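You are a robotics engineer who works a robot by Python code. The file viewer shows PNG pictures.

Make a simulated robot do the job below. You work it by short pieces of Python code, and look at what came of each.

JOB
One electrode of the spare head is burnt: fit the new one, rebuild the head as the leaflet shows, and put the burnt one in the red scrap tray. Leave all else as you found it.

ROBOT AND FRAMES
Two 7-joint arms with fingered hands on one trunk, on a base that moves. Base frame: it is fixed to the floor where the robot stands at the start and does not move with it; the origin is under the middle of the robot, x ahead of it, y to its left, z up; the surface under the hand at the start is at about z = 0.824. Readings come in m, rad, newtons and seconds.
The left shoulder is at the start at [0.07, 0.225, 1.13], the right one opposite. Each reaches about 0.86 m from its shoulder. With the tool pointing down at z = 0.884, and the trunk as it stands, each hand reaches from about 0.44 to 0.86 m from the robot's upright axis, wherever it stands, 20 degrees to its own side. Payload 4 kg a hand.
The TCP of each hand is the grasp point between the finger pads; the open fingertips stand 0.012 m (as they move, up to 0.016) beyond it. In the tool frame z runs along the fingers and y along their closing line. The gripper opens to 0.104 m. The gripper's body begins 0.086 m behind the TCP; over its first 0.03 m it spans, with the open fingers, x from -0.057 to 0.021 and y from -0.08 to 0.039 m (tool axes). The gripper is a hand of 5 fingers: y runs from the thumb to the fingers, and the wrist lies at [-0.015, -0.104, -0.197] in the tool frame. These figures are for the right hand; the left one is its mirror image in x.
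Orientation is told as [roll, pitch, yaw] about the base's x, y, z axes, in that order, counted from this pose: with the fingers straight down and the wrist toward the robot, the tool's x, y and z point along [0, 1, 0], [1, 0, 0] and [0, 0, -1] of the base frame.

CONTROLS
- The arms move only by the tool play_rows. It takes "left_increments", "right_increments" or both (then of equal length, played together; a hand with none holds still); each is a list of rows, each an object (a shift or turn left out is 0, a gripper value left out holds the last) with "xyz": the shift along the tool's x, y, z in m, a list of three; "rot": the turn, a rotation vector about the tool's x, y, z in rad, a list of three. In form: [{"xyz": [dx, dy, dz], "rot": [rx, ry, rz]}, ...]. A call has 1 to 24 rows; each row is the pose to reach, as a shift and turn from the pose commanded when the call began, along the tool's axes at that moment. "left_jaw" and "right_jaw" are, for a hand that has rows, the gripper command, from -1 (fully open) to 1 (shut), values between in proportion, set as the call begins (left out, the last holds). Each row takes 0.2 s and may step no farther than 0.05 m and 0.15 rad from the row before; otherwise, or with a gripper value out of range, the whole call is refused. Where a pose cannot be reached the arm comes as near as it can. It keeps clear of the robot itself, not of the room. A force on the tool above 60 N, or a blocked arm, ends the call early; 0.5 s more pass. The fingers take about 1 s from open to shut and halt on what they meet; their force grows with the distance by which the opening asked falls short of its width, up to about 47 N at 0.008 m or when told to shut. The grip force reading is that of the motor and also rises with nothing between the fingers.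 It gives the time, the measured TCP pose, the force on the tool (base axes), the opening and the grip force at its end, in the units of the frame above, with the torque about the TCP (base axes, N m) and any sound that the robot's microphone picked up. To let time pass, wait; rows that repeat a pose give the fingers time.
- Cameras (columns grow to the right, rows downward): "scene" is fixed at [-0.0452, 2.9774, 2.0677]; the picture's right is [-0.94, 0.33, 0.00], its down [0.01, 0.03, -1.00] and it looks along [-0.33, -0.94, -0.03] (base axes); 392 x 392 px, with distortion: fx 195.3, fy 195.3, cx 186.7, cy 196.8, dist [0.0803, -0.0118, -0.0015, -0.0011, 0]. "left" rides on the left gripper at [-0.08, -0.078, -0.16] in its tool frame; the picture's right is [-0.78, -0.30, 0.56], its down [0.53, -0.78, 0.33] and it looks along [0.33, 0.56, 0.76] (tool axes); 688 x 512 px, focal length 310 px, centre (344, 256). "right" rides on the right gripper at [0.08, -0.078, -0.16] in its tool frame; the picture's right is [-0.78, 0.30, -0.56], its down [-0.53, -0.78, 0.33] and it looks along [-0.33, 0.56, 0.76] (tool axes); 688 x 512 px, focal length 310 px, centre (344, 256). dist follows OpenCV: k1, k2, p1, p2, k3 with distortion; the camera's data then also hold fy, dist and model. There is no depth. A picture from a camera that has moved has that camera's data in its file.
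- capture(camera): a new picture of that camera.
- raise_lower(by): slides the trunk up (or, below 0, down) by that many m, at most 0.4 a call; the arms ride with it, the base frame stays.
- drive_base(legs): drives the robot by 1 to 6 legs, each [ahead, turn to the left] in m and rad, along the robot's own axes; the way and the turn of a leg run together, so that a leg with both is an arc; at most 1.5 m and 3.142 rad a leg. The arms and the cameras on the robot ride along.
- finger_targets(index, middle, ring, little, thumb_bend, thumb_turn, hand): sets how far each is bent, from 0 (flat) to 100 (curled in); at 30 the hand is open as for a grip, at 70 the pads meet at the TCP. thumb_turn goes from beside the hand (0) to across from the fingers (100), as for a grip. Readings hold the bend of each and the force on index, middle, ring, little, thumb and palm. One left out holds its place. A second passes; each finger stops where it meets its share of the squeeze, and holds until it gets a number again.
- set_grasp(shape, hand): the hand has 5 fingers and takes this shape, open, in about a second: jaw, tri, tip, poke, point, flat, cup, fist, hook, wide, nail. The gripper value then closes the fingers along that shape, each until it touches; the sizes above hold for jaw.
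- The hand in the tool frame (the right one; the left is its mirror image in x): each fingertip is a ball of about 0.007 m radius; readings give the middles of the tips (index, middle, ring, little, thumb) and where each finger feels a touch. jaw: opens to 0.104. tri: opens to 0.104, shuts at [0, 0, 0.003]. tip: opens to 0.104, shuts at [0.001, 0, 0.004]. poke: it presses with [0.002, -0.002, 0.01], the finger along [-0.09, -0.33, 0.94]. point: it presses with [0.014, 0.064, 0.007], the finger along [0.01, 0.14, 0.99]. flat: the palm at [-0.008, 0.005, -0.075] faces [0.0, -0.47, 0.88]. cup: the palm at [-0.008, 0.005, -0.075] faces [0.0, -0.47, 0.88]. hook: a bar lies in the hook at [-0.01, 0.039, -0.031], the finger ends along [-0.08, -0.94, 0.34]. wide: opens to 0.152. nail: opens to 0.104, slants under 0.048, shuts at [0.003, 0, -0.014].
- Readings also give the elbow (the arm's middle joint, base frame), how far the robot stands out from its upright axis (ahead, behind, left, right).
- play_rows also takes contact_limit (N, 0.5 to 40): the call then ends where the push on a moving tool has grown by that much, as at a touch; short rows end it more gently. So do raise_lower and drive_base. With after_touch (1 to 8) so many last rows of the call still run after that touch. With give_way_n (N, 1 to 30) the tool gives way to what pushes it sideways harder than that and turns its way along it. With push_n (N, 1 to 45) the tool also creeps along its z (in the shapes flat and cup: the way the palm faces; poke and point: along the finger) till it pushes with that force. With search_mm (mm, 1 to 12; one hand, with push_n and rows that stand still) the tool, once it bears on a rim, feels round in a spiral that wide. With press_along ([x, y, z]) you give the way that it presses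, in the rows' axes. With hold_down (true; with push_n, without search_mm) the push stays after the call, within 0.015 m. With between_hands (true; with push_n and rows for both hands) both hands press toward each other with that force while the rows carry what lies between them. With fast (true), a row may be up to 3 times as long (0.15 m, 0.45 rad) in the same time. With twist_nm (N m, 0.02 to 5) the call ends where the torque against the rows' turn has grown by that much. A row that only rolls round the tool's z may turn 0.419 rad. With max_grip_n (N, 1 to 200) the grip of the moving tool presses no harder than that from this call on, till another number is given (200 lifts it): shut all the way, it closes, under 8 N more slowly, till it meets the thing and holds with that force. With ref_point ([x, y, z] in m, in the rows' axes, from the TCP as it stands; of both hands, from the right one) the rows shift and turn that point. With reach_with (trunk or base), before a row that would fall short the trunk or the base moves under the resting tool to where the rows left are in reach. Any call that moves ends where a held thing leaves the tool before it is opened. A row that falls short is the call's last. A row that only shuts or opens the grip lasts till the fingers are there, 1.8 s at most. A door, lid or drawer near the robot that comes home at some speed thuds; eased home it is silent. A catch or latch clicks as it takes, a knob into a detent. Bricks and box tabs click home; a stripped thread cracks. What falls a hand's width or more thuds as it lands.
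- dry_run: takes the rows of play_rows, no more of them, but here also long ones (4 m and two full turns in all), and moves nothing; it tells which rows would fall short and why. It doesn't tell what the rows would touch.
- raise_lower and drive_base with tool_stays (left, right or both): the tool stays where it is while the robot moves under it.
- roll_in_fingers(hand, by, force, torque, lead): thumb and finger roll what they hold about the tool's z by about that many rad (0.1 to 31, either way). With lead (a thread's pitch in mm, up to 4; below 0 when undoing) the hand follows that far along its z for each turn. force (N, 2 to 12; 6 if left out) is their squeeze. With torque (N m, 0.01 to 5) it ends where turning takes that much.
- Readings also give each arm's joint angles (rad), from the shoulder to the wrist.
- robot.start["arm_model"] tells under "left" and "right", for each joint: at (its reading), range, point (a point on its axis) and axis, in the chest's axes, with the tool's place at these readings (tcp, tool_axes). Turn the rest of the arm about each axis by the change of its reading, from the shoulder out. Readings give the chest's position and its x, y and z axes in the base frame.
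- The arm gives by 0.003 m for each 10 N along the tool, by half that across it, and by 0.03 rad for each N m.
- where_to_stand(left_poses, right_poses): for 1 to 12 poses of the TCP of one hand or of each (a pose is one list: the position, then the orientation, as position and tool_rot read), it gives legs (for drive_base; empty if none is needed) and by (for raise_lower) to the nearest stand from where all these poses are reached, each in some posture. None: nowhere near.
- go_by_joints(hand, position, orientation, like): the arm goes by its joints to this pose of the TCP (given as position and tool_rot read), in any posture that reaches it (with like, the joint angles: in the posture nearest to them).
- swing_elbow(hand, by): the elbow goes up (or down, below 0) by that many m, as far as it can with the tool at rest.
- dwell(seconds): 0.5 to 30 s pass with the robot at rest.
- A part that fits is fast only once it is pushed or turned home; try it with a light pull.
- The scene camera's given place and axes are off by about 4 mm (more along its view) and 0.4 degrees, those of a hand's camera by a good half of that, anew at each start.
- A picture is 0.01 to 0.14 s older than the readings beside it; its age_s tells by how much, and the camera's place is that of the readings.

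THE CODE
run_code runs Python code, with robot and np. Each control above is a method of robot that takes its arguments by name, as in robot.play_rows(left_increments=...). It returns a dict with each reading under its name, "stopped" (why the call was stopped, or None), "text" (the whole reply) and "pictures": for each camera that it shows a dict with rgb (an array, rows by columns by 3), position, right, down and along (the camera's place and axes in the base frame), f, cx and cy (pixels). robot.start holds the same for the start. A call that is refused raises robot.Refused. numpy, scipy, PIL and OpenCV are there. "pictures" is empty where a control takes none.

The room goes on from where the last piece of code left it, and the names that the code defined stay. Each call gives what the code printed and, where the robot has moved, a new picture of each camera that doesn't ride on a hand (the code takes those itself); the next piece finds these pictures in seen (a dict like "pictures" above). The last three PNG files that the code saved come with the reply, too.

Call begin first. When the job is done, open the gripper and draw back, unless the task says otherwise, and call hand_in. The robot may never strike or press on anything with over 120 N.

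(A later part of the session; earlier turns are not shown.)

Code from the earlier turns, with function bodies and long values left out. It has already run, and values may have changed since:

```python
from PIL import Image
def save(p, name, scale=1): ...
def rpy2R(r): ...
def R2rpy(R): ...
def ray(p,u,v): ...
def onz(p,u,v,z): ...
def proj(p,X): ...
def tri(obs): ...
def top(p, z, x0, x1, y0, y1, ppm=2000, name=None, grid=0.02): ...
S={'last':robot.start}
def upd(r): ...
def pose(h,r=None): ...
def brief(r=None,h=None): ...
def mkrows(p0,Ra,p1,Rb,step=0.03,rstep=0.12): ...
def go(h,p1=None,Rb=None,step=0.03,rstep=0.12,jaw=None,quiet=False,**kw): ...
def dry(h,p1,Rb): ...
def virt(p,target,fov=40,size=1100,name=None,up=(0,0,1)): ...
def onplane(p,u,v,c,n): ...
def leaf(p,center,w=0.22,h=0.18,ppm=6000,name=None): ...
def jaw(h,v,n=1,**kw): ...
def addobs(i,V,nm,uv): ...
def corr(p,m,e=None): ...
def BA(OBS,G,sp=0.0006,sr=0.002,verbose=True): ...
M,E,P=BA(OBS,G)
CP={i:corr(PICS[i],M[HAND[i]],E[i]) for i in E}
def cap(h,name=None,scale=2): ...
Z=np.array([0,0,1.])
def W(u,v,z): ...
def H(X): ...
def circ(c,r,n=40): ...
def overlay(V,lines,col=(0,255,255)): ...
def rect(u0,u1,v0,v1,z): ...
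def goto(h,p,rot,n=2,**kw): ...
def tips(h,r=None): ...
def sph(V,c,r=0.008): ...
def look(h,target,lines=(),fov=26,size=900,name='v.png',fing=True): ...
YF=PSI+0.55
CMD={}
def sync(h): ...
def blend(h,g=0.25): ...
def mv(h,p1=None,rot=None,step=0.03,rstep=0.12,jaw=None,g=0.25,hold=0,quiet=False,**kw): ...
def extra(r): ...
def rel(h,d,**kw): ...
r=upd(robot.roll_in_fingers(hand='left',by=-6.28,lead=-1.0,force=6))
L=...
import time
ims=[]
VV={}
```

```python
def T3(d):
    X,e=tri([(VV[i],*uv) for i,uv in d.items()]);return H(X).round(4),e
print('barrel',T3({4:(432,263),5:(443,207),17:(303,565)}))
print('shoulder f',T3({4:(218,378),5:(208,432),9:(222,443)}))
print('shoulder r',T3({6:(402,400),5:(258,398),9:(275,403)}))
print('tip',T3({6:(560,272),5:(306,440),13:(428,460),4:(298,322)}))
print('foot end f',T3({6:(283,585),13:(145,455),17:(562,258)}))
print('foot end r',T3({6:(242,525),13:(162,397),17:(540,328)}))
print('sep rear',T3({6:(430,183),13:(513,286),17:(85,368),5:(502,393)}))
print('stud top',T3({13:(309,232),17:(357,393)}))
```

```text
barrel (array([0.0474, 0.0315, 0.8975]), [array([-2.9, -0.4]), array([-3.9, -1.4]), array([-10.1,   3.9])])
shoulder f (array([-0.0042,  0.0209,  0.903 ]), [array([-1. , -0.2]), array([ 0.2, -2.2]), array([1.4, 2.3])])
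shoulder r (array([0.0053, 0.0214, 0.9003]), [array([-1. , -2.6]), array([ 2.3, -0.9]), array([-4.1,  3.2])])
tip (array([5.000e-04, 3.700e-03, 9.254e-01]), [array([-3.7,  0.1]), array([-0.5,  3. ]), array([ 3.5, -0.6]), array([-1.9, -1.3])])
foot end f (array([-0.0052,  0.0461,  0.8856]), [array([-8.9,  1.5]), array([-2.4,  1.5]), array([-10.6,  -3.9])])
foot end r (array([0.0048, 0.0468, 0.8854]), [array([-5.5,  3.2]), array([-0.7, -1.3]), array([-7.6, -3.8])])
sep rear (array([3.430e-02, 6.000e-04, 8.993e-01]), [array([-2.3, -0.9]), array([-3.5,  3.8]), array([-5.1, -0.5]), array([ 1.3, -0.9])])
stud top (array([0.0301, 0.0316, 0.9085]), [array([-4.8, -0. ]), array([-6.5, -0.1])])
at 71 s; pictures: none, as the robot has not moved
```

```python
def jw(w): return 1-2*w/0.1
CF=np.array([0.6097,0.1588])
mv('left',[*CF,0.935],[0,0,-0.3],jaw=jw(0.032))
dry('left',[*CF,0.935],[0,0,1.5])
mv('left',[*CF,0.9105],step=0.005,contact_limit=4)
mv('left',jaw=1,hold=4,max_grip_n=12,g=0)
print(tips('left')[[0,4]].round(4))
for y in (0.0,0.5,1.0,1.5):
    r=mv('left',None,[0,0,y],rstep=0.1,g=0,hold=2,twist_nm=0.8)
    print(r['left_joint angles'])
    if r['stopped'] or np.linalg.norm(r['left_wrist_force'])>15: break
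V=look('left',P['LF'],[circ(P['LF'],0.012)],fov=30)
```

```text
left p [0.6091, 0.1595, 0.9351] rot [0.003, 0.0, -0.302] F [0.0, 0.1, 0.2] M [0.03, 0.0, 0.0] w 0.0299 g 0.1 ff [0.1, 0.1, 0.0, 0.0, 0.0, 0.1]
  > left joints allow a turn about the tool's z of: [2.269, -2.793]
every row is in reach
left fingertips at the last pose, as now bent (base frame): [[0.612, 0.18, 0.931], [0.601, 0.154, 0.982], [0.586, 0.152, 0.99], [0.574, 0.152, 0.996], [0.609, 0.134, 0.932]]
left p [0.6108, 0.1591, 0.9103] rot [0.003, 0.0, -0.304] F [0.1, 1.2, -0.3] M [0.04, -0.02, -0.01] w 0.0329 g 0.1 ff [0.0, 0.1, 0.1, 0.0, 0.1, 0.0]
  > left joints allow a turn about the tool's z of: [2.269, -2.793]
left p [0.6103, 0.1594, 0.9102] rot [0.003, 0.0, -0.304] F [-1.5, 0.3, 0.1] M [0.01, -0.01, -0.01] w 0.0226 g 7.9 ff [6.8, 0.0, 0.0, 0.0, 8.1, 0.0]
  > left joints allow a turn about the tool's z of: [2.269, -2.793]
[[0.6274 0.1533 0.9062]
 [0.5933 0.165  0.9079]]
left p [0.6104, 0.1589, 0.9102] rot [0.0, 0.001, 0.002] F [-1.6, 0.2, -0.7] M [0.01, 0.0, -0.01] w 0.0214 g 7.7 ff [5.1, 0.0, 0.0, 0.0, 5.9, 0.1]
  > left joints allow a turn about the tool's z of: [2.618, -2.443]
[1.925, 0.635, -2.126, 1.761, 1.119, -0.934, 1.346]
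left p [0.611, 0.1587, 0.9101] rot [-0.003, 0.002, 0.492] F [1.9, -0.4, 0.6] M [0.0, -0.01, -0.22] w 0.0202 g 12.0 ff [14.2, 0.0, 0.1, 0.1, 12.5, 0.0]
  > left joints allow a turn about the tool's z of: [3.142, -2.094]
[1.916, 0.492, -2.119, 1.7, 1.161, -1.244, 1.813]
left p [0.6109, 0.1591, 0.9102] rot [-0.001, 0.004, 0.999] F [0.6, 1.6, 1.8] M [0.0, -0.05, -0.24] w 0.0202 g 11.9 ff [14.1, 0.0, 0.1, 0.0, 12.8, 0.0]
  > left joints allow a turn about the tool's z of: [3.665, -1.571]
[1.876, 0.34, -2.089, 1.511, 1.339, -1.522, 2.155]
left p [0.6099, 0.1592, 0.9104] rot [-0.001, 0.002, 1.499] F [-2.5, 2.2, 0.0] M [-0.01, 0.03, -0.14] w 0.0202 g 12.0 ff [11.8, 0.0, 0.0, 0.0, 10.5, 0.0]
  > left joints allow a turn about the tool's z of: [4.189, -1.047]
[1.806, 0.213, -2.056, 1.237, 1.525, -1.745, 2.438]
pic 19 left
at 82 s; pictures: scene, v.png
```

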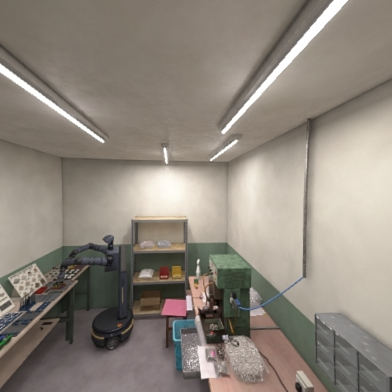

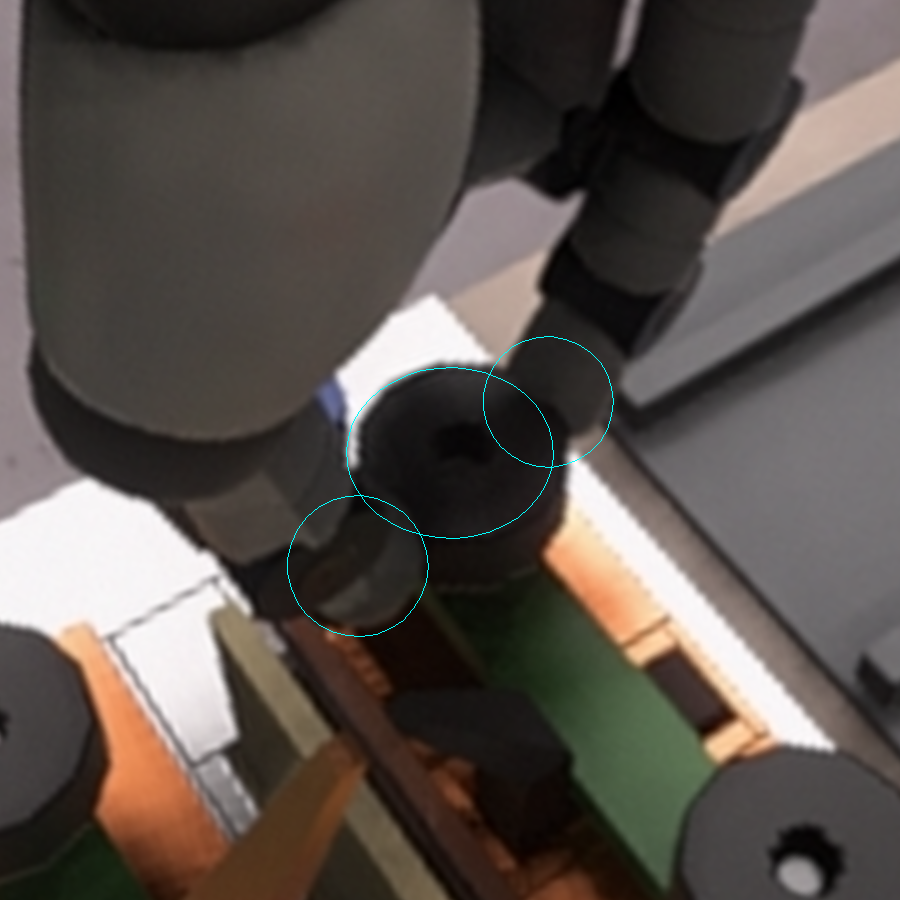

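```python
def line(h='left',r=None):
    r=r or S['last'];print('p',r[h+'_position'],'yaw',r[h+'_tool_rot'][2],'F',r[h+'_wrist_force'],'M',r[h+'_moment'],'w',r[h+'_gripper_width'],'g',r[h+'_grip_force'],r[h+'_finger forces'][0],r[h+'_finger forces'][4], r['stopped'] or '', [x for x in r['text'].split('\n') if 'sound' in x or 'hear' in x])
def grip(h,n,v=1,tmax=5):
    for k in range(tmax):
        r=mv(h,jaw=v,hold=4,max_grip_n=n,g=0,quiet=True)
        if r[h+'_grip_force']>0.85*n and max(r[h+'_finger forces'])>0.5*n: break
    line(h);return r
mv('left',jaw=jw(0.031),hold=3,g=0,quiet=True);line()
mv('left',None,[0,0,-0.3],rstep=0.14,quiet=True);line()
grip('left',25)
for y in (-0.25,-0.2,-0.1,0.0,0.2,0.5,1.0,1.5):
    r=mv('left',None,[0,0,y],rstep=0.1,g=0,hold=2,twist_nm=1.0,quiet=True);line()
    if r['stopped'] or np.linalg.norm(r['left_wrist_force'])>15: break
V=look('left',P['LF'],[circ(P['LF'],0.012)],fov=30)
```

```text
p [0.6103, 0.1594, 0.9104] yaw 1.502 F [0.9, 0.0, 0.2] M [0.0, -0.01, -0.03] w 0.0327 g 0.1 0.0 0.0  []
p [0.6107, 0.159, 0.9108] yaw -0.301 F [0.3, -0.9, 0.0] M [0.01, -0.05, 0.0] w 0.0327 g 0.0 0.0 0.1  []
p [0.6107, 0.1595, 0.9105] yaw -0.295 F [3.0, 2.4, 0.6] M [-0.02, -0.04, 0.08] w 0.0179 g 24.7 23.7 22.0  []
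p [0.6106, 0.1593, 0.9104] yaw -0.249 F [1.0, 1.0, 0.3] M [-0.02, 0.02, 0.05] w 0.0178 g 25.3 23.4 22.3  []
p [0.6104, 0.159, 0.9105] yaw -0.198 F [1.0, 1.6, 0.6] M [-0.02, 0.02, -0.01] w 0.0175 g 25.1 23.7 22.4  []
p [0.6102, 0.1592, 0.9107] yaw -0.099 F [1.9, -0.3, -0.2] M [0.02, -0.03, -0.14] w 0.0167 g 25.0 24.8 22.7  []
p [0.6102, 0.1594, 0.9107] yaw 0.0 F [2.3, -0.5, 0.4] M [0.01, -0.06, -0.1] w 0.0167 g 25.3 24.9 21.9  []
p [0.6098, 0.1592, 0.911] yaw 0.199 F [0.7, 1.8, 0.9] M [0.02, -0.07, -0.1] w 0.0164 g 25.2 23.7 22.1  []
p [0.6104, 0.1596, 0.9104] yaw 0.504 F [1.6, 1.1, -0.5] M [0.05, -0.05, -0.02] w 0.0164 g 25.1 24.3 21.5  []
p [0.6105, 0.1594, 0.9105] yaw 1.0 F [3.2, 1.1, -0.6] M [0.03, -0.03, -0.05] w 0.0164 g 25.4 24.7 22.1  []
p [0.6102, 0.1599, 0.9106] yaw 1.506 F [0.8, 2.4, -0.1] M [0.05, -0.01, -0.05] w 0.0167 g 24.6 24.0 21.3  []
pic 20 left
at 99 s; pictures: scene, v.png
```

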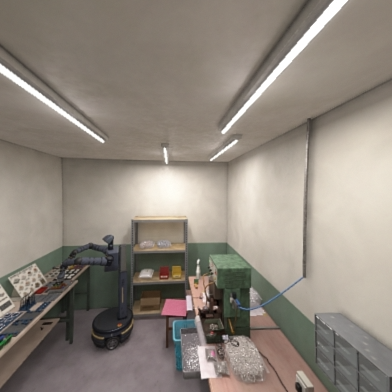

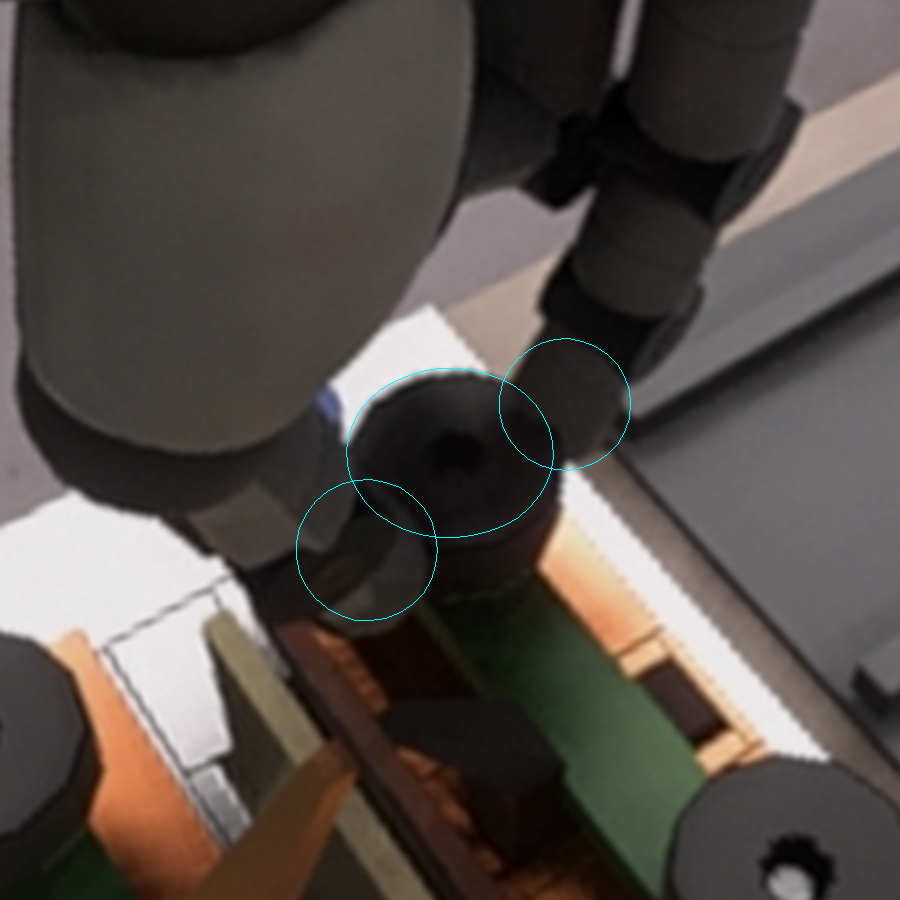

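```python
def pull(h,d=0.002):
    mv(h,CMD[h][0]+d*Z,g=0,hold=3,quiet=True);r=S['last'];f=r[h+'_wrist_force'][2];z=r[h+'_position'][2]
    return f,z
def unstroke(c,z,y0,y1,pitch=0.001,n=9,h='left'):
    mv(h,jaw=jw(0.031),hold=3,g=0,quiet=True)
    mv(h,[*c,z],[0,0,y0],rstep=0.14,quiet=True)
    grip(h,n)
    z1=z+pitch*(y1-y0)/2/np.pi
    r=mv(h,[*c,z1],[0,0,y1],rstep=0.13,g=0,hold=2,twist_nm=0.6,quiet=True);line(h)
    f,zz=pull(h);print('   pull',f,zz)
    if f<-1.8: mv(h,CMD[h][0]-0.002*Z,g=0,quiet=True)
    return z1,f
CF=np.array([0.6102,0.1593]);zF=0.911;TF=3.3
for k in range(4):
    zF,f=unstroke(CF,zF,-0.3,1.5);TF+=1.8
    if f>-1.8: break
print(TF,zF)
V=look('left',P['LF'],[circ(P['LF'],0.012)],fov=30)
```

```text
p [0.6098, 0.1568, 0.9098] yaw -0.293 F [1.7, -1.5, 0.6] M [0.01, -0.01, 0.05] w 0.0211 g 8.4 7.2 5.6  []
p [0.6091, 0.1599, 0.9118] yaw 1.507 F [2.3, 2.2, -0.5] M [0.0, -0.05, -0.02] w 0.0213 g 9.2 8.2 6.6  []
   pull -0.7 0.9121
5.1 0.9112864788975654
pic 21 left
at 112 s; pictures: scene, v.png
```

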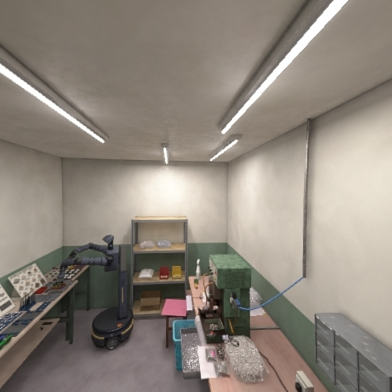

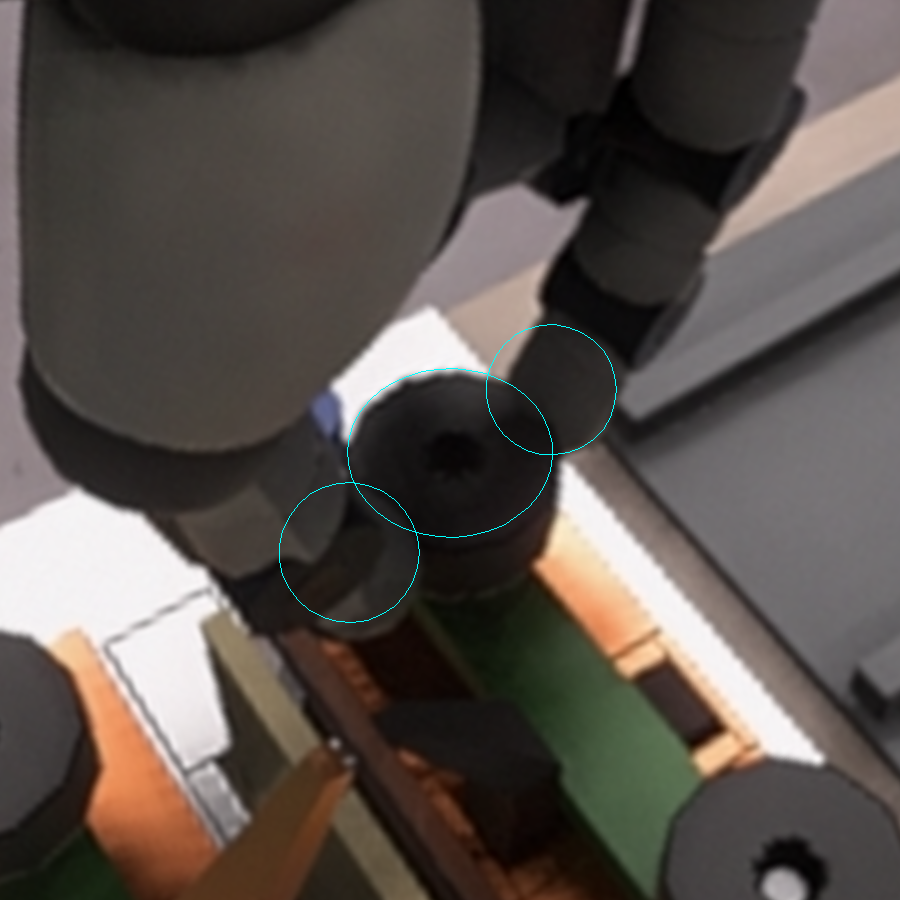

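```python
for k in range(5):
    f,z=pull('left',0.001);line()
    if f<-4: break
print(CMD['left'][0], S['last']['left_fingertips'])
V=look('left',P['LF'],[circ(P['LF'],0.012)],fov=30)
```

```text
p [0.6105, 0.1599, 0.9116] yaw 1.508 F [1.5, 2.0, -3.8] M [-0.03, -0.06, 0.0] w 0.0213 g 8.8 8.3 5.9  []
p [0.6102, 0.16, 0.912] yaw 1.507 F [2.5, 2.2, -4.2] M [0.0, -0.03, 0.0] w 0.0213 g 8.8 7.9 6.1  []
[0.6102     0.1593     0.91528648] [[-0.001, 0.0168, 0.0047], [0.0074, -0.0028, -0.0591], [0.025, -0.0037, -0.0653], [0.0375, -0.006, -0.0707], [-0.0005, -0.0176, 0.0034]]
pic 22 left
at 114 s; pictures: scene, v.png
```

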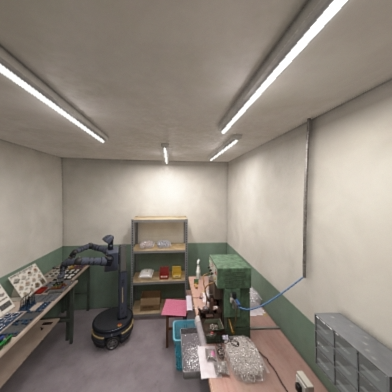

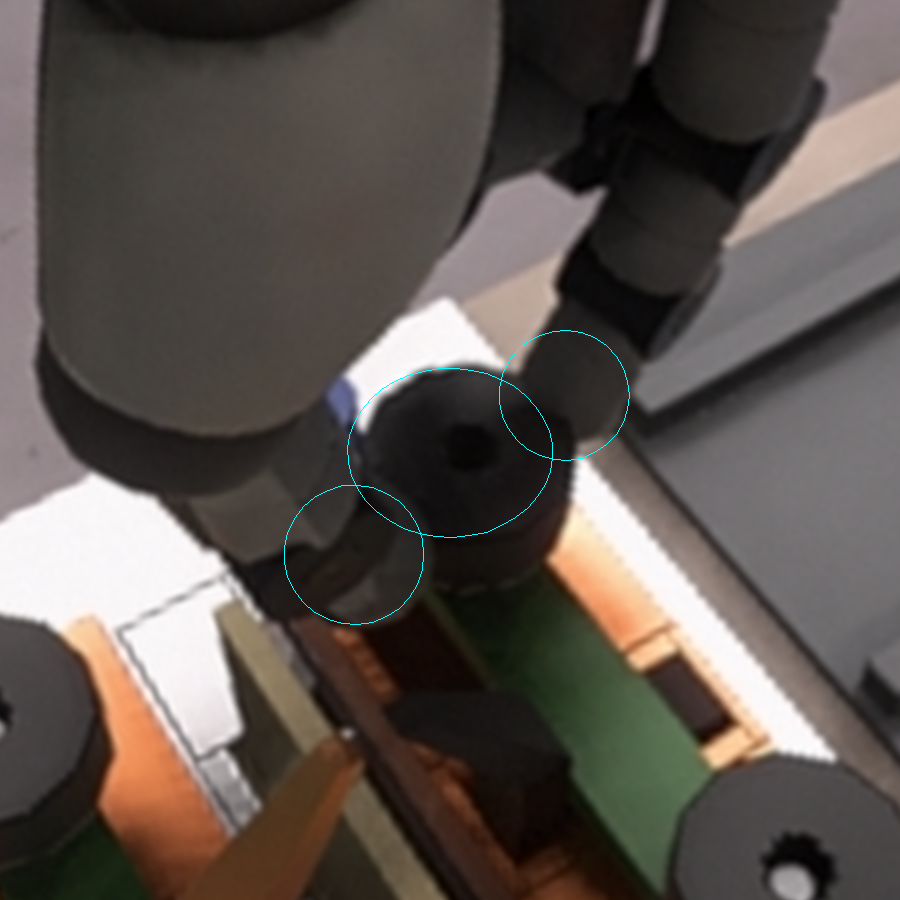

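```python
rel('left',[0,0,-0.004],g=0,quiet=True)
def unstroke(c,z,y0,y1,pitch=0.001,n=9,h='left',pd=0.004):
    mv(h,jaw=jw(0.031),hold=3,g=0,quiet=True)
    mv(h,[*c,z],[0,0,y0],rstep=0.14,quiet=True)
    grip(h,n)
    z1=z+pitch*(y1-y0)/2/np.pi
    r=mv(h,[*c,z1],[0,0,y1],rstep=0.13,g=0,hold=2,twist_nm=0.6,quiet=True);line(h)
    f,zz=pull(h,pd);print('   pull',f,zz)
    if f<-1.8: mv(h,CMD[h][0]-pd*Z,g=0,quiet=True)
    return z1,f
CF=np.array([0.6102,0.1593])
for k in range(5):
    zF,f=unstroke(CF,zF,-0.3,1.5);TF+=1.8
    if f>-1.8: break
print(TF,zF)
V=look('left',P['LF'],[circ(P['LF'],0.012)],fov=30)
```

```text
p [0.6092, 0.1598, 0.911] yaw -0.296 F [-0.4, -0.5, -0.6] M [-0.01, 0.02, 0.0] w 0.0223 g 9.2 7.7 8.0  []
p [0.6096, 0.1595, 0.9126] yaw 1.499 F [-0.5, 0.2, 0.7] M [0.02, 0.04, 0.01] w 0.0198 g 4.2 3.4 3.1  []
   pull -4.8 0.9145
p [0.6094, 0.1577, 0.9123] yaw -0.302 F [-0.4, 0.0, 0.9] M [0.0, 0.0, -0.02] w 0.0199 g 3.8 3.6 3.7  []
p [0.6105, 0.1584, 0.9112] yaw 1.504 F [1.8, 2.0, -0.9] M [0.01, 0.02, 0.0] w 0.0211 g 9.0 8.8 6.9  []
   pull -4.9 0.9131
p [0.6105, 0.1595, 0.9123] yaw -0.294 F [1.1, 0.1, 0.1] M [0.03, 0.01, 0.0] w 0.023 g 9.0 8.0 7.0  []
p [0.6101, 0.1596, 0.9127] yaw 1.501 F [0.7, 0.0, 0.0] M [0.0, 0.0, -0.05] w 0.0209 g 8.5 7.5 7.2  []
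   pull -5.2 0.9138
p [0.6109, 0.1581, 0.9112] yaw -0.293 F [-0.1, 0.7, -0.7] M [0.03, 0.02, -0.04] w 0.0193 g 3.8 4.1 3.7  []
p [0.6105, 0.1603, 0.9124] yaw 1.503 F [4.2, 1.1, -0.4] M [0.0, 0.0, 0.01] w 0.0185 g 9.1 9.5 7.9  []
   pull -3.8 0.9129
p [0.6098, 0.1579, 0.9127] yaw -0.294 F [-0.2, 0.0, 0.7] M [0.04, -0.02, -0.03] w 0.0185 g 3.6 4.3 3.9  []
p [0.6106, 0.1584, 0.9136] yaw 1.498 F [0.7, 0.7, -0.5] M [0.03, 0.02, -0.02] w 0.022 g 4.4 4.4 3.7  []
   pull -4.4 0.9155
14.100000000000001 0.9127188733853924
pic 23 left
at 188 s; pictures: scene, v.png
```

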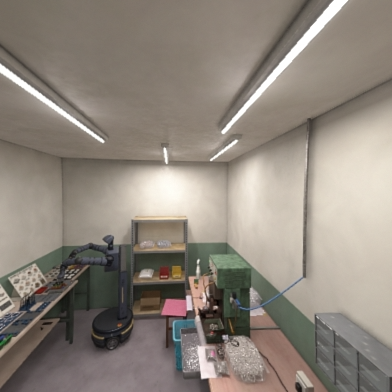

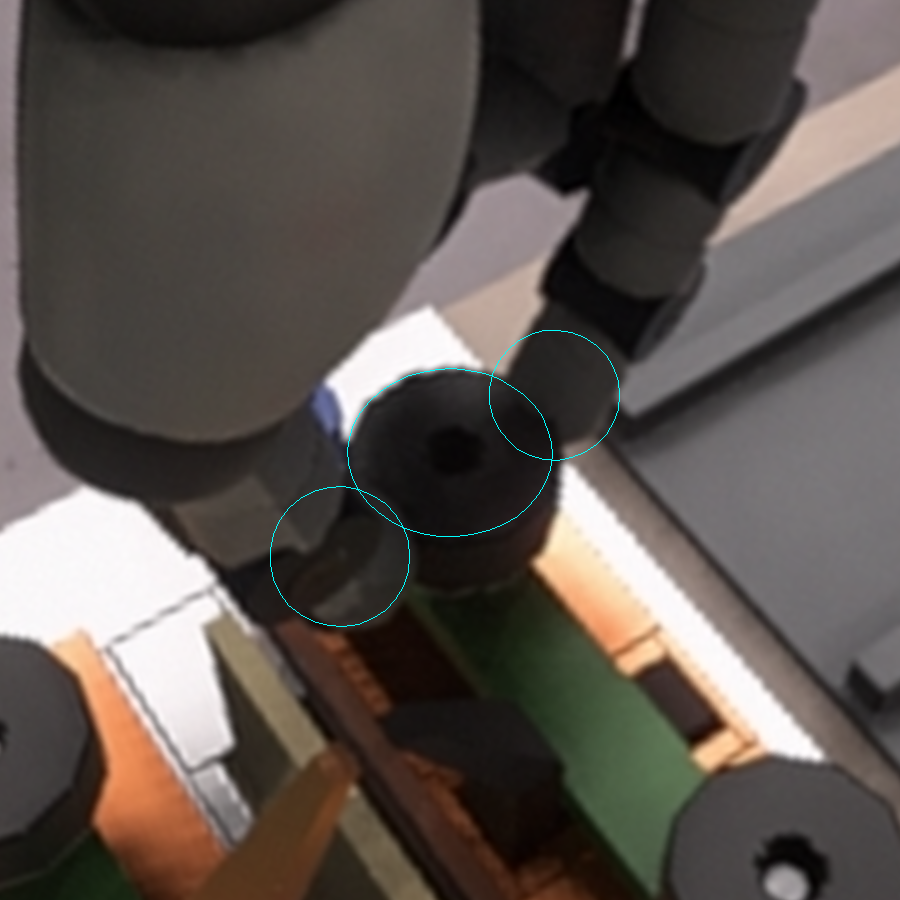

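```python
t0=time.time()
for k in range(8):
    zF,f=unstroke(CF,zF,-0.45,1.55,pitch=0.0007,n=12);TF+=2.0
    if f>-1.8: break
print(TF,zF,time.time()-t0)
V=look('left',P['LF'],[circ(P['LF'],0.012)],fov=30)
```

```text
p [0.6104, 0.1583, 0.9116] yaw -0.448 F [1.6, -0.3, 0.0] M [0.02, 0.0, 0.03] w 0.0208 g 12.1 11.0 10.2  []
p [0.6104, 0.1588, 0.912] yaw 1.554 F [0.0, 0.3, 1.2] M [0.01, -0.03, -0.06] w 0.02 g 11.9 11.0 11.3  []
   pull -5.8 0.9151
p [0.6093, 0.1592, 0.9131] yaw -0.446 F [0.2, -0.1, 0.7] M [-0.02, -0.01, 0.02] w 0.0193 g 11.3 9.4 8.9  []
p [0.6103, 0.1595, 0.9143] yaw 1.548 F [0.4, 2.5, -1.0] M [0.0, -0.01, -0.04] w 0.0213 g 11.9 11.7 9.7  []
   pull -7.1 0.9153
p [0.6091, 0.16, 0.9129] yaw -0.449 F [-0.2, -0.2, -0.2] M [0.0, 0.0, 0.01] w 0.0188 g 12.2 10.7 10.3  []
p [0.6098, 0.1602, 0.9134] yaw 1.546 F [0.2, 1.1, 0.9] M [0.02, 0.0, -0.08] w 0.0181 g 12.0 10.9 10.5  []
   pull -6.7 0.9146
p [0.6091, 0.1588, 0.9133] yaw -0.449 F [1.1, -0.6, 0.9] M [0.01, 0.02, -0.05] w 0.0205 g 12.0 11.2 10.7  []
p [0.6094, 0.1602, 0.9131] yaw 1.549 F [-0.7, 0.4, -0.1] M [0.01, -0.03, -0.04] w 0.0198 g 12.1 11.5 10.6  []
   pull -6.3 0.9145
p [0.6119, 0.1597, 0.9138] yaw -0.449 F [0.6, 0.5, -0.4] M [0.03, -0.02, -0.01] w 0.022 g 4.9 5.2 4.9  []
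p [0.6076, 0.1583, 0.9137] yaw 1.55 F [1.1, 1.5, 0.5] M [0.01, 0.0, -0.03] w 0.0186 g 8.4 6.1 4.9  []
   pull -6.2 0.916
p [0.61, 0.1586, 0.9131] yaw -0.447 F [-0.5, -1.7, -0.5] M [0.0, -0.02, 0.0] w 0.0193 g 11.7 11.4 11.2  []
p [0.6098, 0.1587, 0.9135] yaw 1.554 F [1.0, 2.2, -0.2] M [0.0, 0.0, -0.02] w 0.0187 g 12.2 12.7 10.5  []
   pull -5.7 0.9143
p [0.6094, 0.1584, 0.9132] yaw -0.453 F [1.0, -0.4, -0.1] M [0.04, 0.02, 0.01] w 0.0205 g 12.1 11.4 11.1  []
p [0.6102, 0.16, 0.9155] yaw 1.555 F [0.2, 0.4, 0.1] M [0.01, 0.02, -0.02] w 0.0204 g 11.6 11.1 10.7  []
   pull 0.0 0.9187
28.1 0.914278591827693 98.96238255500793
pic 24 left
at 280 s; pictures: scene, v.png
```

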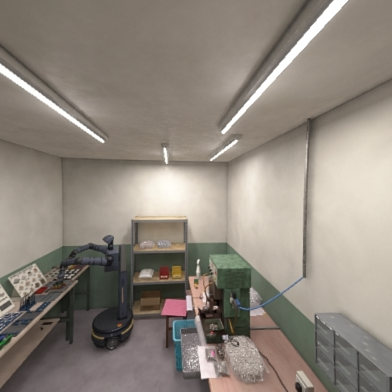

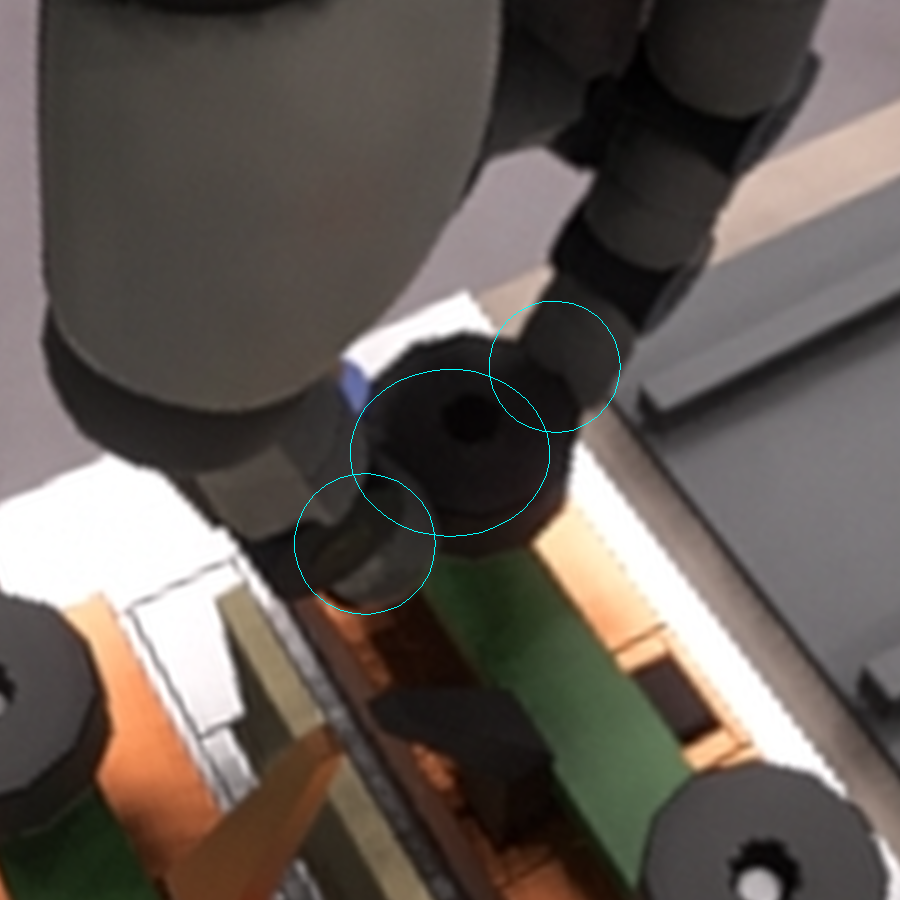

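```python
r=rel('left',[0,0,0.022],step=0.003,contact_limit=4,g=0)
if not r['stopped']:
    rel('left',[0,0,0.02],step=0.01)
    mv('left',[0.61,0.175,0.96],[0,0,-0.26])
V=look('left',W(-0.02,0.03,0.92),[circ(P['LF'],0.012)],fov=40,size=1100)
top(CP[5],0.826,0.55,0.92,0.12,0.40,ppm=3000,name='t.png')
```

```text
left p [0.6086, 0.1587, 0.9415] rot [-0.001, 0.004, 1.553] F [0.6, -0.5, 0.1] M [0.01, 0.02, 0.0] w 0.0184 g 11.6 ff [10.8, 0.0, 0.1, 0.0, 10.8, 0.1]
  > left joints allow a turn about the tool's z of: [4.189, -0.873]
left p [0.6097, 0.1593, 0.9601] rot [-0.001, 0.002, 1.553] F [-0.1, 1.0, 0.2] M [0.0, 0.0, 0.0] w 0.0193 g 12.4 ff [11.4, 0.0, 0.0, 0.0, 11.2, 0.1]
  > left joints allow a turn about the tool's z of: [4.014, -0.873]
left p [0.6094, 0.1745, 0.9604] rot [0.0, 0.0, -0.257] F [-0.5, -0.3, -0.9] M [-0.02, -0.01, -0.01] w 0.0193 g 11.7 ff [11.2, 0.0, 0.0, 0.0, 11.2, 0.1]
  > left joints allow a turn about the tool's z of: [2.269, -2.793]
pic 25 left
at 286 s; pictures: scene, v.png, t.png
```

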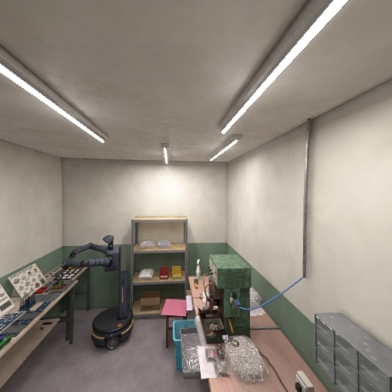

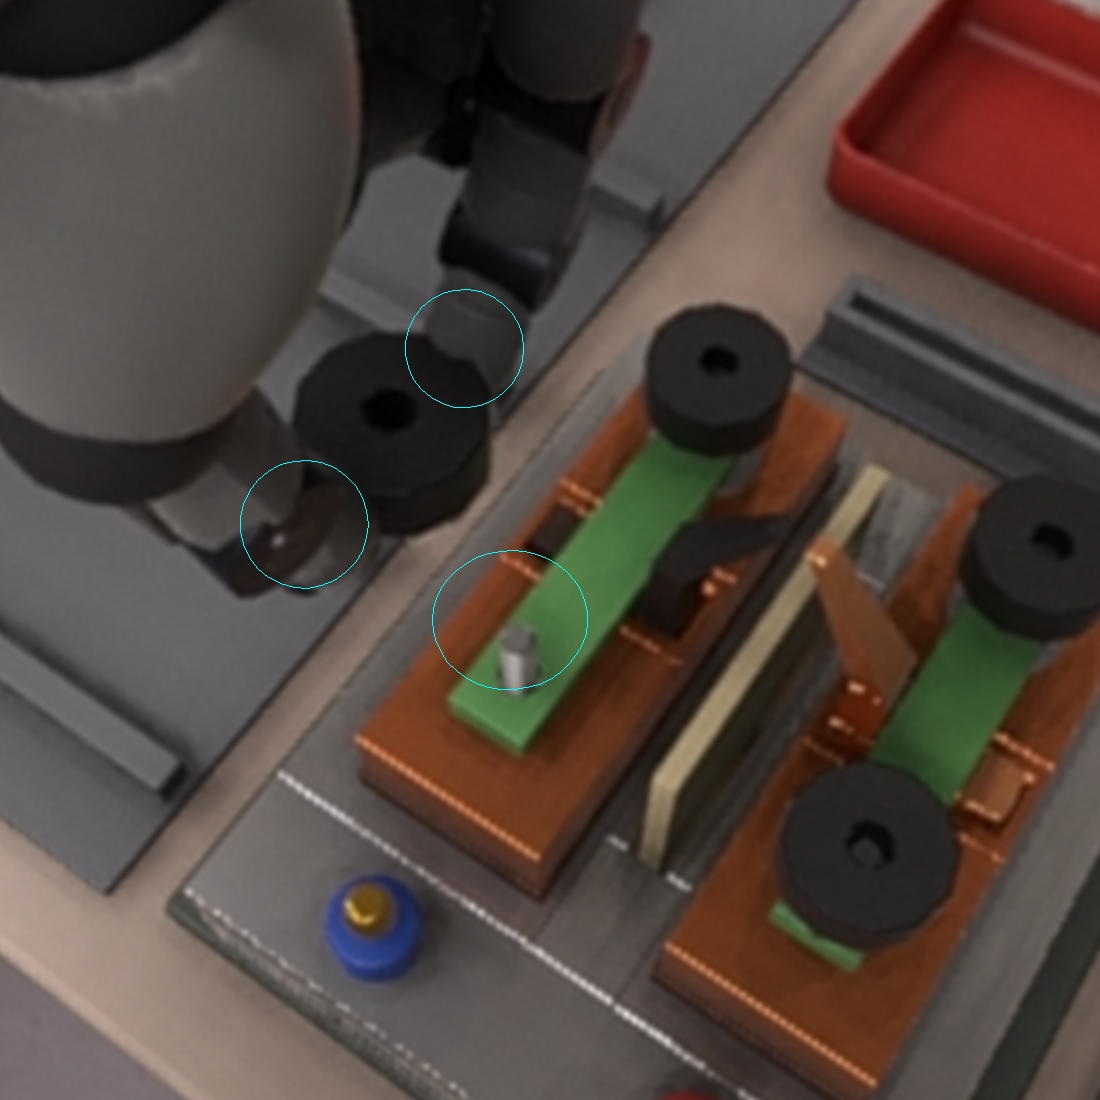

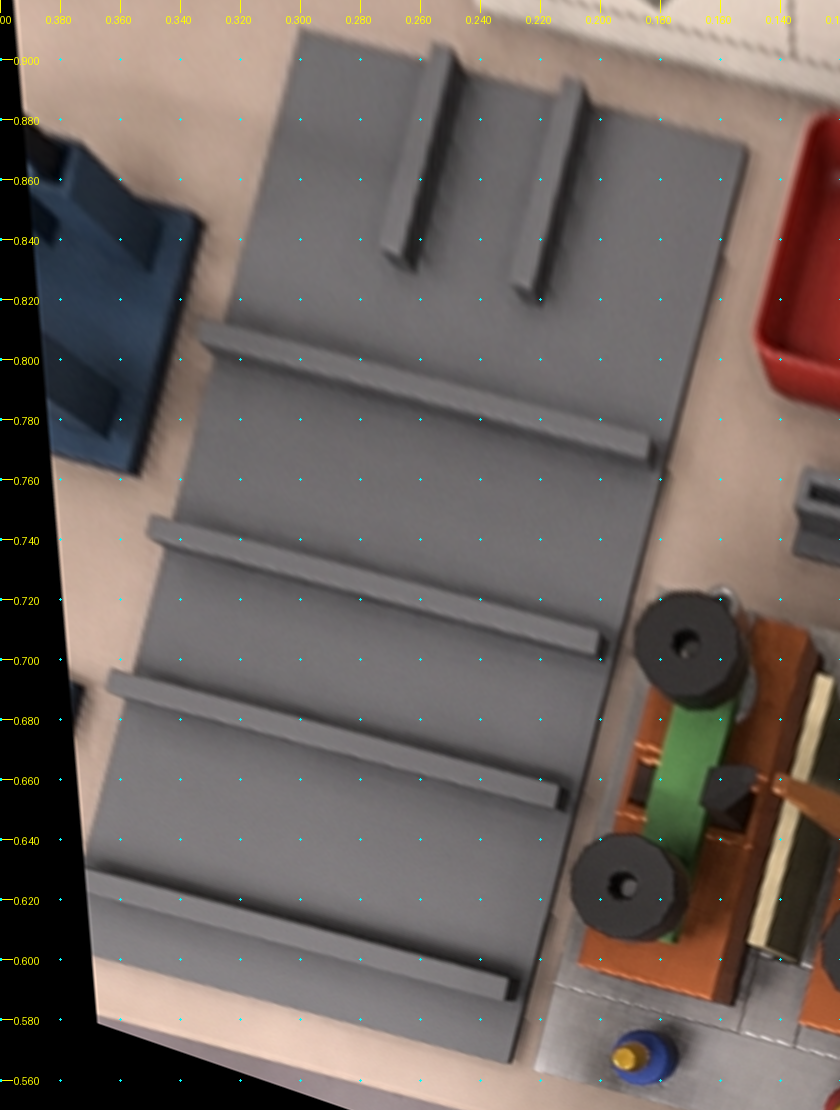

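```python
PK1=np.array([0.642,0.305]);YP=0.5
mv('left',[*PK1,0.96],[0,0,YP],quiet=True)
mv('left',[*PK1,0.86],quiet=True)
r=mv('left',[*PK1,0.835],step=0.002,contact_limit=2)
V=look('left',[*PK1,0.84],[circ([*PK1,0.846],0.012)],fov=30)
```

```text
left p [0.642, 0.3046, 0.8433] rot [-0.007, 0.001, 0.499] F [0.1, -0.1, 0.0] M [0.01, 0.01, 0.02] w 0.019 g 11.5 ff [11.6, 0.0, 0.0, 0.0, 11.4, 0.0]
STOPPED: stopped in row 12 (left hand): the force on the tool changed by as much as was asked; the commanded pose now lies on the row's line, as far along as the tool got
  > left joints allow a turn about the tool's z of: [0.698, -1.745]
  > stopped in row 12 (left hand): the force on the tool changed by as much as was asked; the commanded pose now lies on the row's line, as far along as the tool got
pic 26 left
at 292 s; pictures: scene, v.png
```

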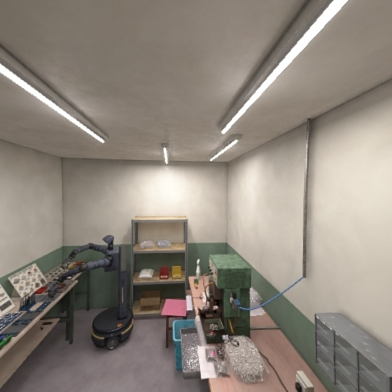

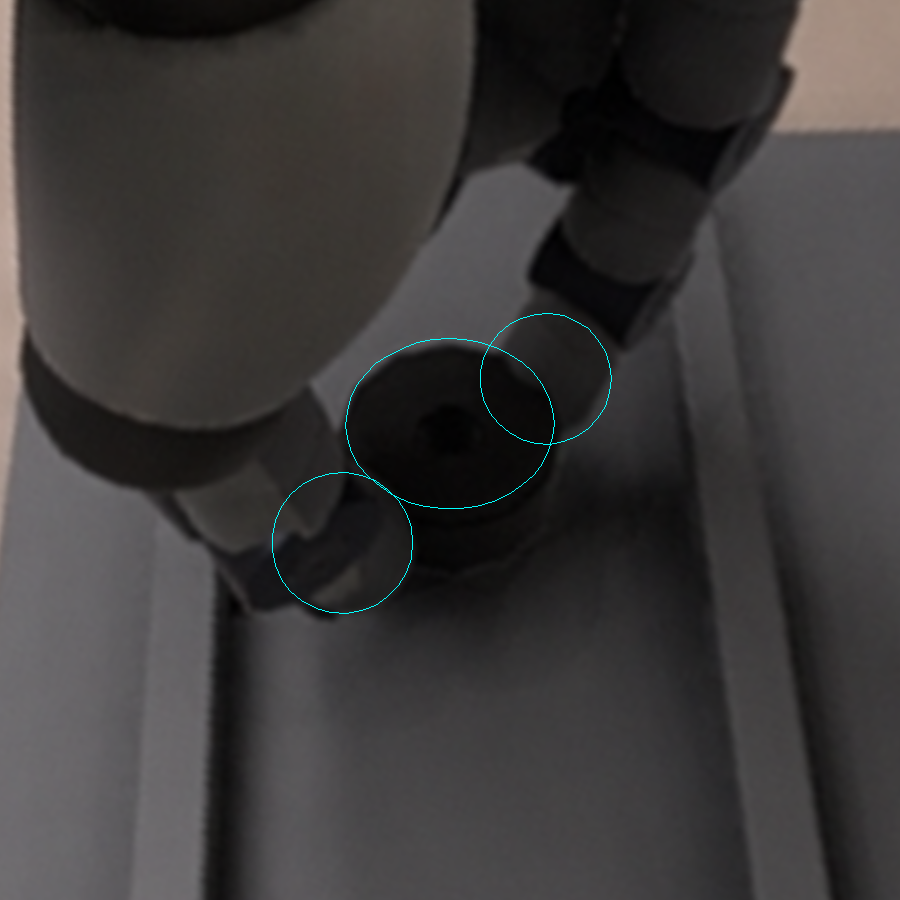

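```python
def seat(h,n=1.5,d=0.001,k=5):
    for _ in range(k):
        if S['last'][h+'_wrist_force'][2]>n: break
        mv(h,CMD[h][0]-d*Z,g=0,hold=2,quiet=True);line(h)
seat('left')
ZP1=S['last']['left_position'][2]
mv('left',jaw=jw(0.032),hold=4,g=0,quiet=True);line()
rel('left',[0,0,0.03],step=0.008,quiet=True)
V=look('left',[*PK1,0.84],[circ([*PK1,0.845],0.012)],fov=30)
mv('left',[*PK1,0.96],quiet=True)
CR=P['LR'][:2]+[0.0005,0.0003]
mv('left',[*CR,0.95],[0,0,-0.4],quiet=True)
dry('left',[*CR,0.911],[0,0,-2.1])
```

```text
p [0.6417, 0.3058, 0.842] yaw 0.499 F [-0.4, -0.1, 2.5] M [-0.03, -0.03, -0.03] w 0.019 g 12.0 11.6 11.5  []
p [0.6419, 0.3045, 0.841] yaw 0.499 F [0.1, -0.2, -1.0] M [-0.01, -0.02, 0.02] w 0.0331 g 0.1 0.0 0.0  []
pic 27 left
left hand would fall short: row 11, 12 (row 11: joint 4 at its end (1 is at the shoulder); short by 0.003 m and 0.087 rad; no clear posture reaches the last pose from here; it does with the base 0.1 m ahead and 0.0 to the left; it does with the tool turned by [0.14, -0.506, 0.0] rad about the base axes; with reach_with the robot looks for a place from which the rows are in reach)
left fingertips at the last pose, as now bent (base frame): [[0.656, 0.124, 0.907], [0.678, 0.144, 0.959], [0.693, 0.138, 0.966], [0.704, 0.134, 0.973], [0.681, 0.166, 0.908]]
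at 299 s; pictures: scene, v.png
```

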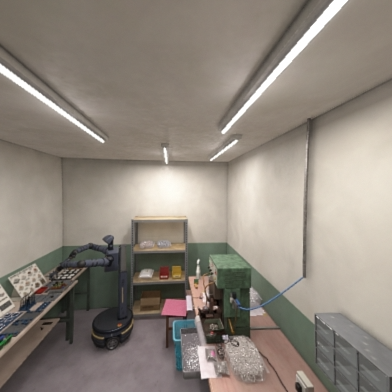

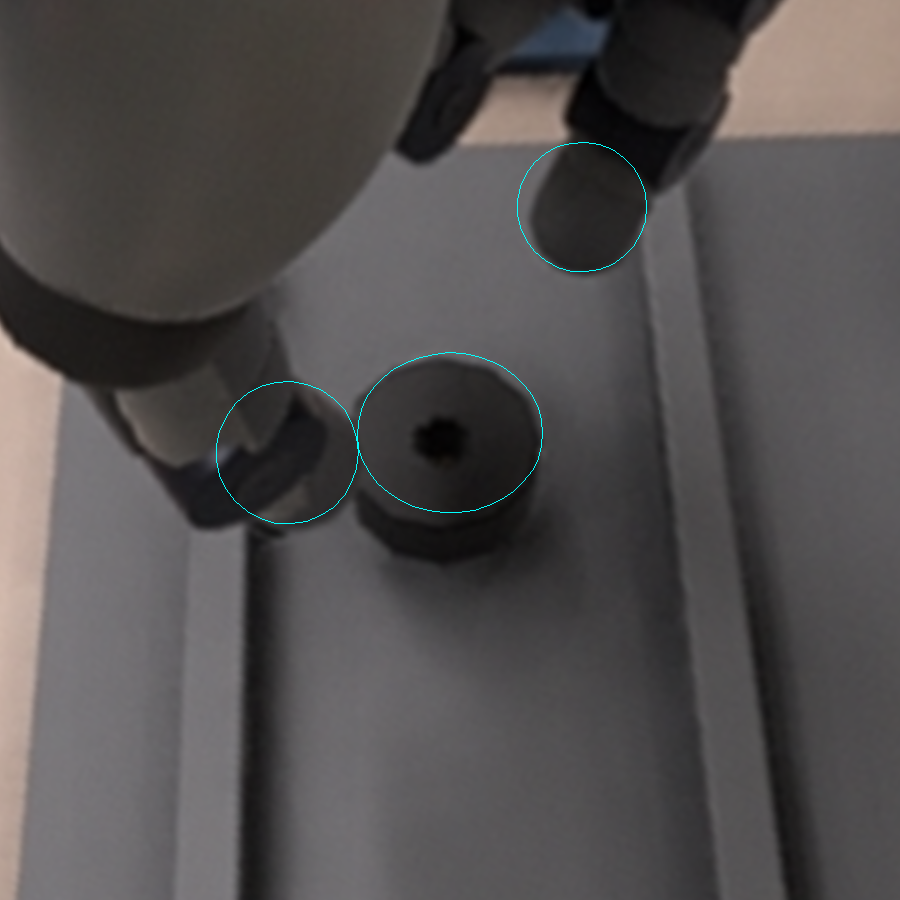

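```python
mv('left',[*CR,0.935],[0,0,-1.7],rstep=0.14)
print(S['last']['left_joint angles'])
mv('left',[*CR,0.911],step=0.005,contact_limit=4)
V=look('left',P['LR'],[circ(P['LR'],0.012)],fov=30,name='v1.png')
grip('left',20)
for y in (-1.6,-1.4,-1.1,-0.8,-0.5,-0.2):
    r=mv('left',None,[0,0,y],rstep=0.1,g=0,hold=2,twist_nm=0.8,quiet=True);line()
    if r['stopped'] or np.linalg.norm(r['left_wrist_force'])>15: break
V=look('left',P['LR'],[circ(P['LR'],0.012)],fov=30)
```

```text
left p [0.6673, 0.1444, 0.9336] rot [-0.006, -0.003, -1.701] F [0.2, -0.4, 0.2] M [0.02, 0.02, 0.01] w 0.0331 g 0.0 ff [0.0, 0.0, 0.0, 0.0, 0.1, 0.1]
  > left joints allow a turn about the tool's z of: [0.0, -3.491]
[1.555, 0.298, -1.51, 0.55, 2.159, -1.517, -1.463]
left p [0.6673, 0.1436, 0.9108] rot [-0.006, -0.001, -1.699] F [0.5, -0.5, -0.3] M [0.01, 0.01, 0.01] w 0.0331 g 0.1 ff [0.0, 0.0, 0.1, 0.0, 0.0, 0.1]
  > left joints allow a turn about the tool's z of: [0.0, -3.491]
pic 28 left
p [0.6678, 0.1434, 0.9105] yaw -1.697 F [0.8, 0.1, 0.1] M [0.03, -0.02, 0.08] w 0.0193 g 20.2 17.9 17.5  []
p [0.6671, 0.1434, 0.9104] yaw -1.595 F [-1.8, -0.2, -0.3] M [0.03, 0.0, 0.0] w 0.0186 g 20.2 18.4 18.2  []
p [0.6667, 0.1441, 0.9104] yaw -1.403 F [-1.1, 0.3, 0.3] M [-0.04, 0.01, -0.05] w 0.0184 g 19.6 18.4 18.2  []
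p [0.6688, 0.1441, 0.9101] yaw -1.105 F [1.5, -1.0, -0.2] M [-0.05, 0.03, -0.22] w 0.017 g 20.2 21.2 20.3  []
p [0.6696, 0.1467, 0.91] yaw -0.802 F [-3.2, 4.0, 0.1] M [0.04, 0.01, -0.09] w 0.0222 g 20.0 12.7 17.3  []
left p [0.6669, 0.1299, 0.9113] rot [-0.008, -0.005, -0.739] F [1.1, -6.0, -0.4] M [0.02, 0.04, -0.01] w 0.007 g 19.8 ff [18.3, 0.1, 0.0, 0.1, 0.0, 0.0]
STOPPED: stopped in row 3 (left hand): the held thing left the tool; the commanded pose is now the measured one
  > left joints allow a turn about the tool's z of: [1.047, -2.443]
  > stopped in row 3 (left hand): the held thing left the tool; the commanded pose is now the measured one
p [0.6669, 0.1299, 0.9113] yaw -0.739 F [1.1, -6.0, -0.4] M [0.02, 0.04, -0.01] w 0.007 g 19.8 18.3 0.0 stopped in row 3 (left hand): the held thing left the tool; the commanded pose is now the measured one []
pic 29 left
at 311 s; pictures: scene, v1.png, v.png
```

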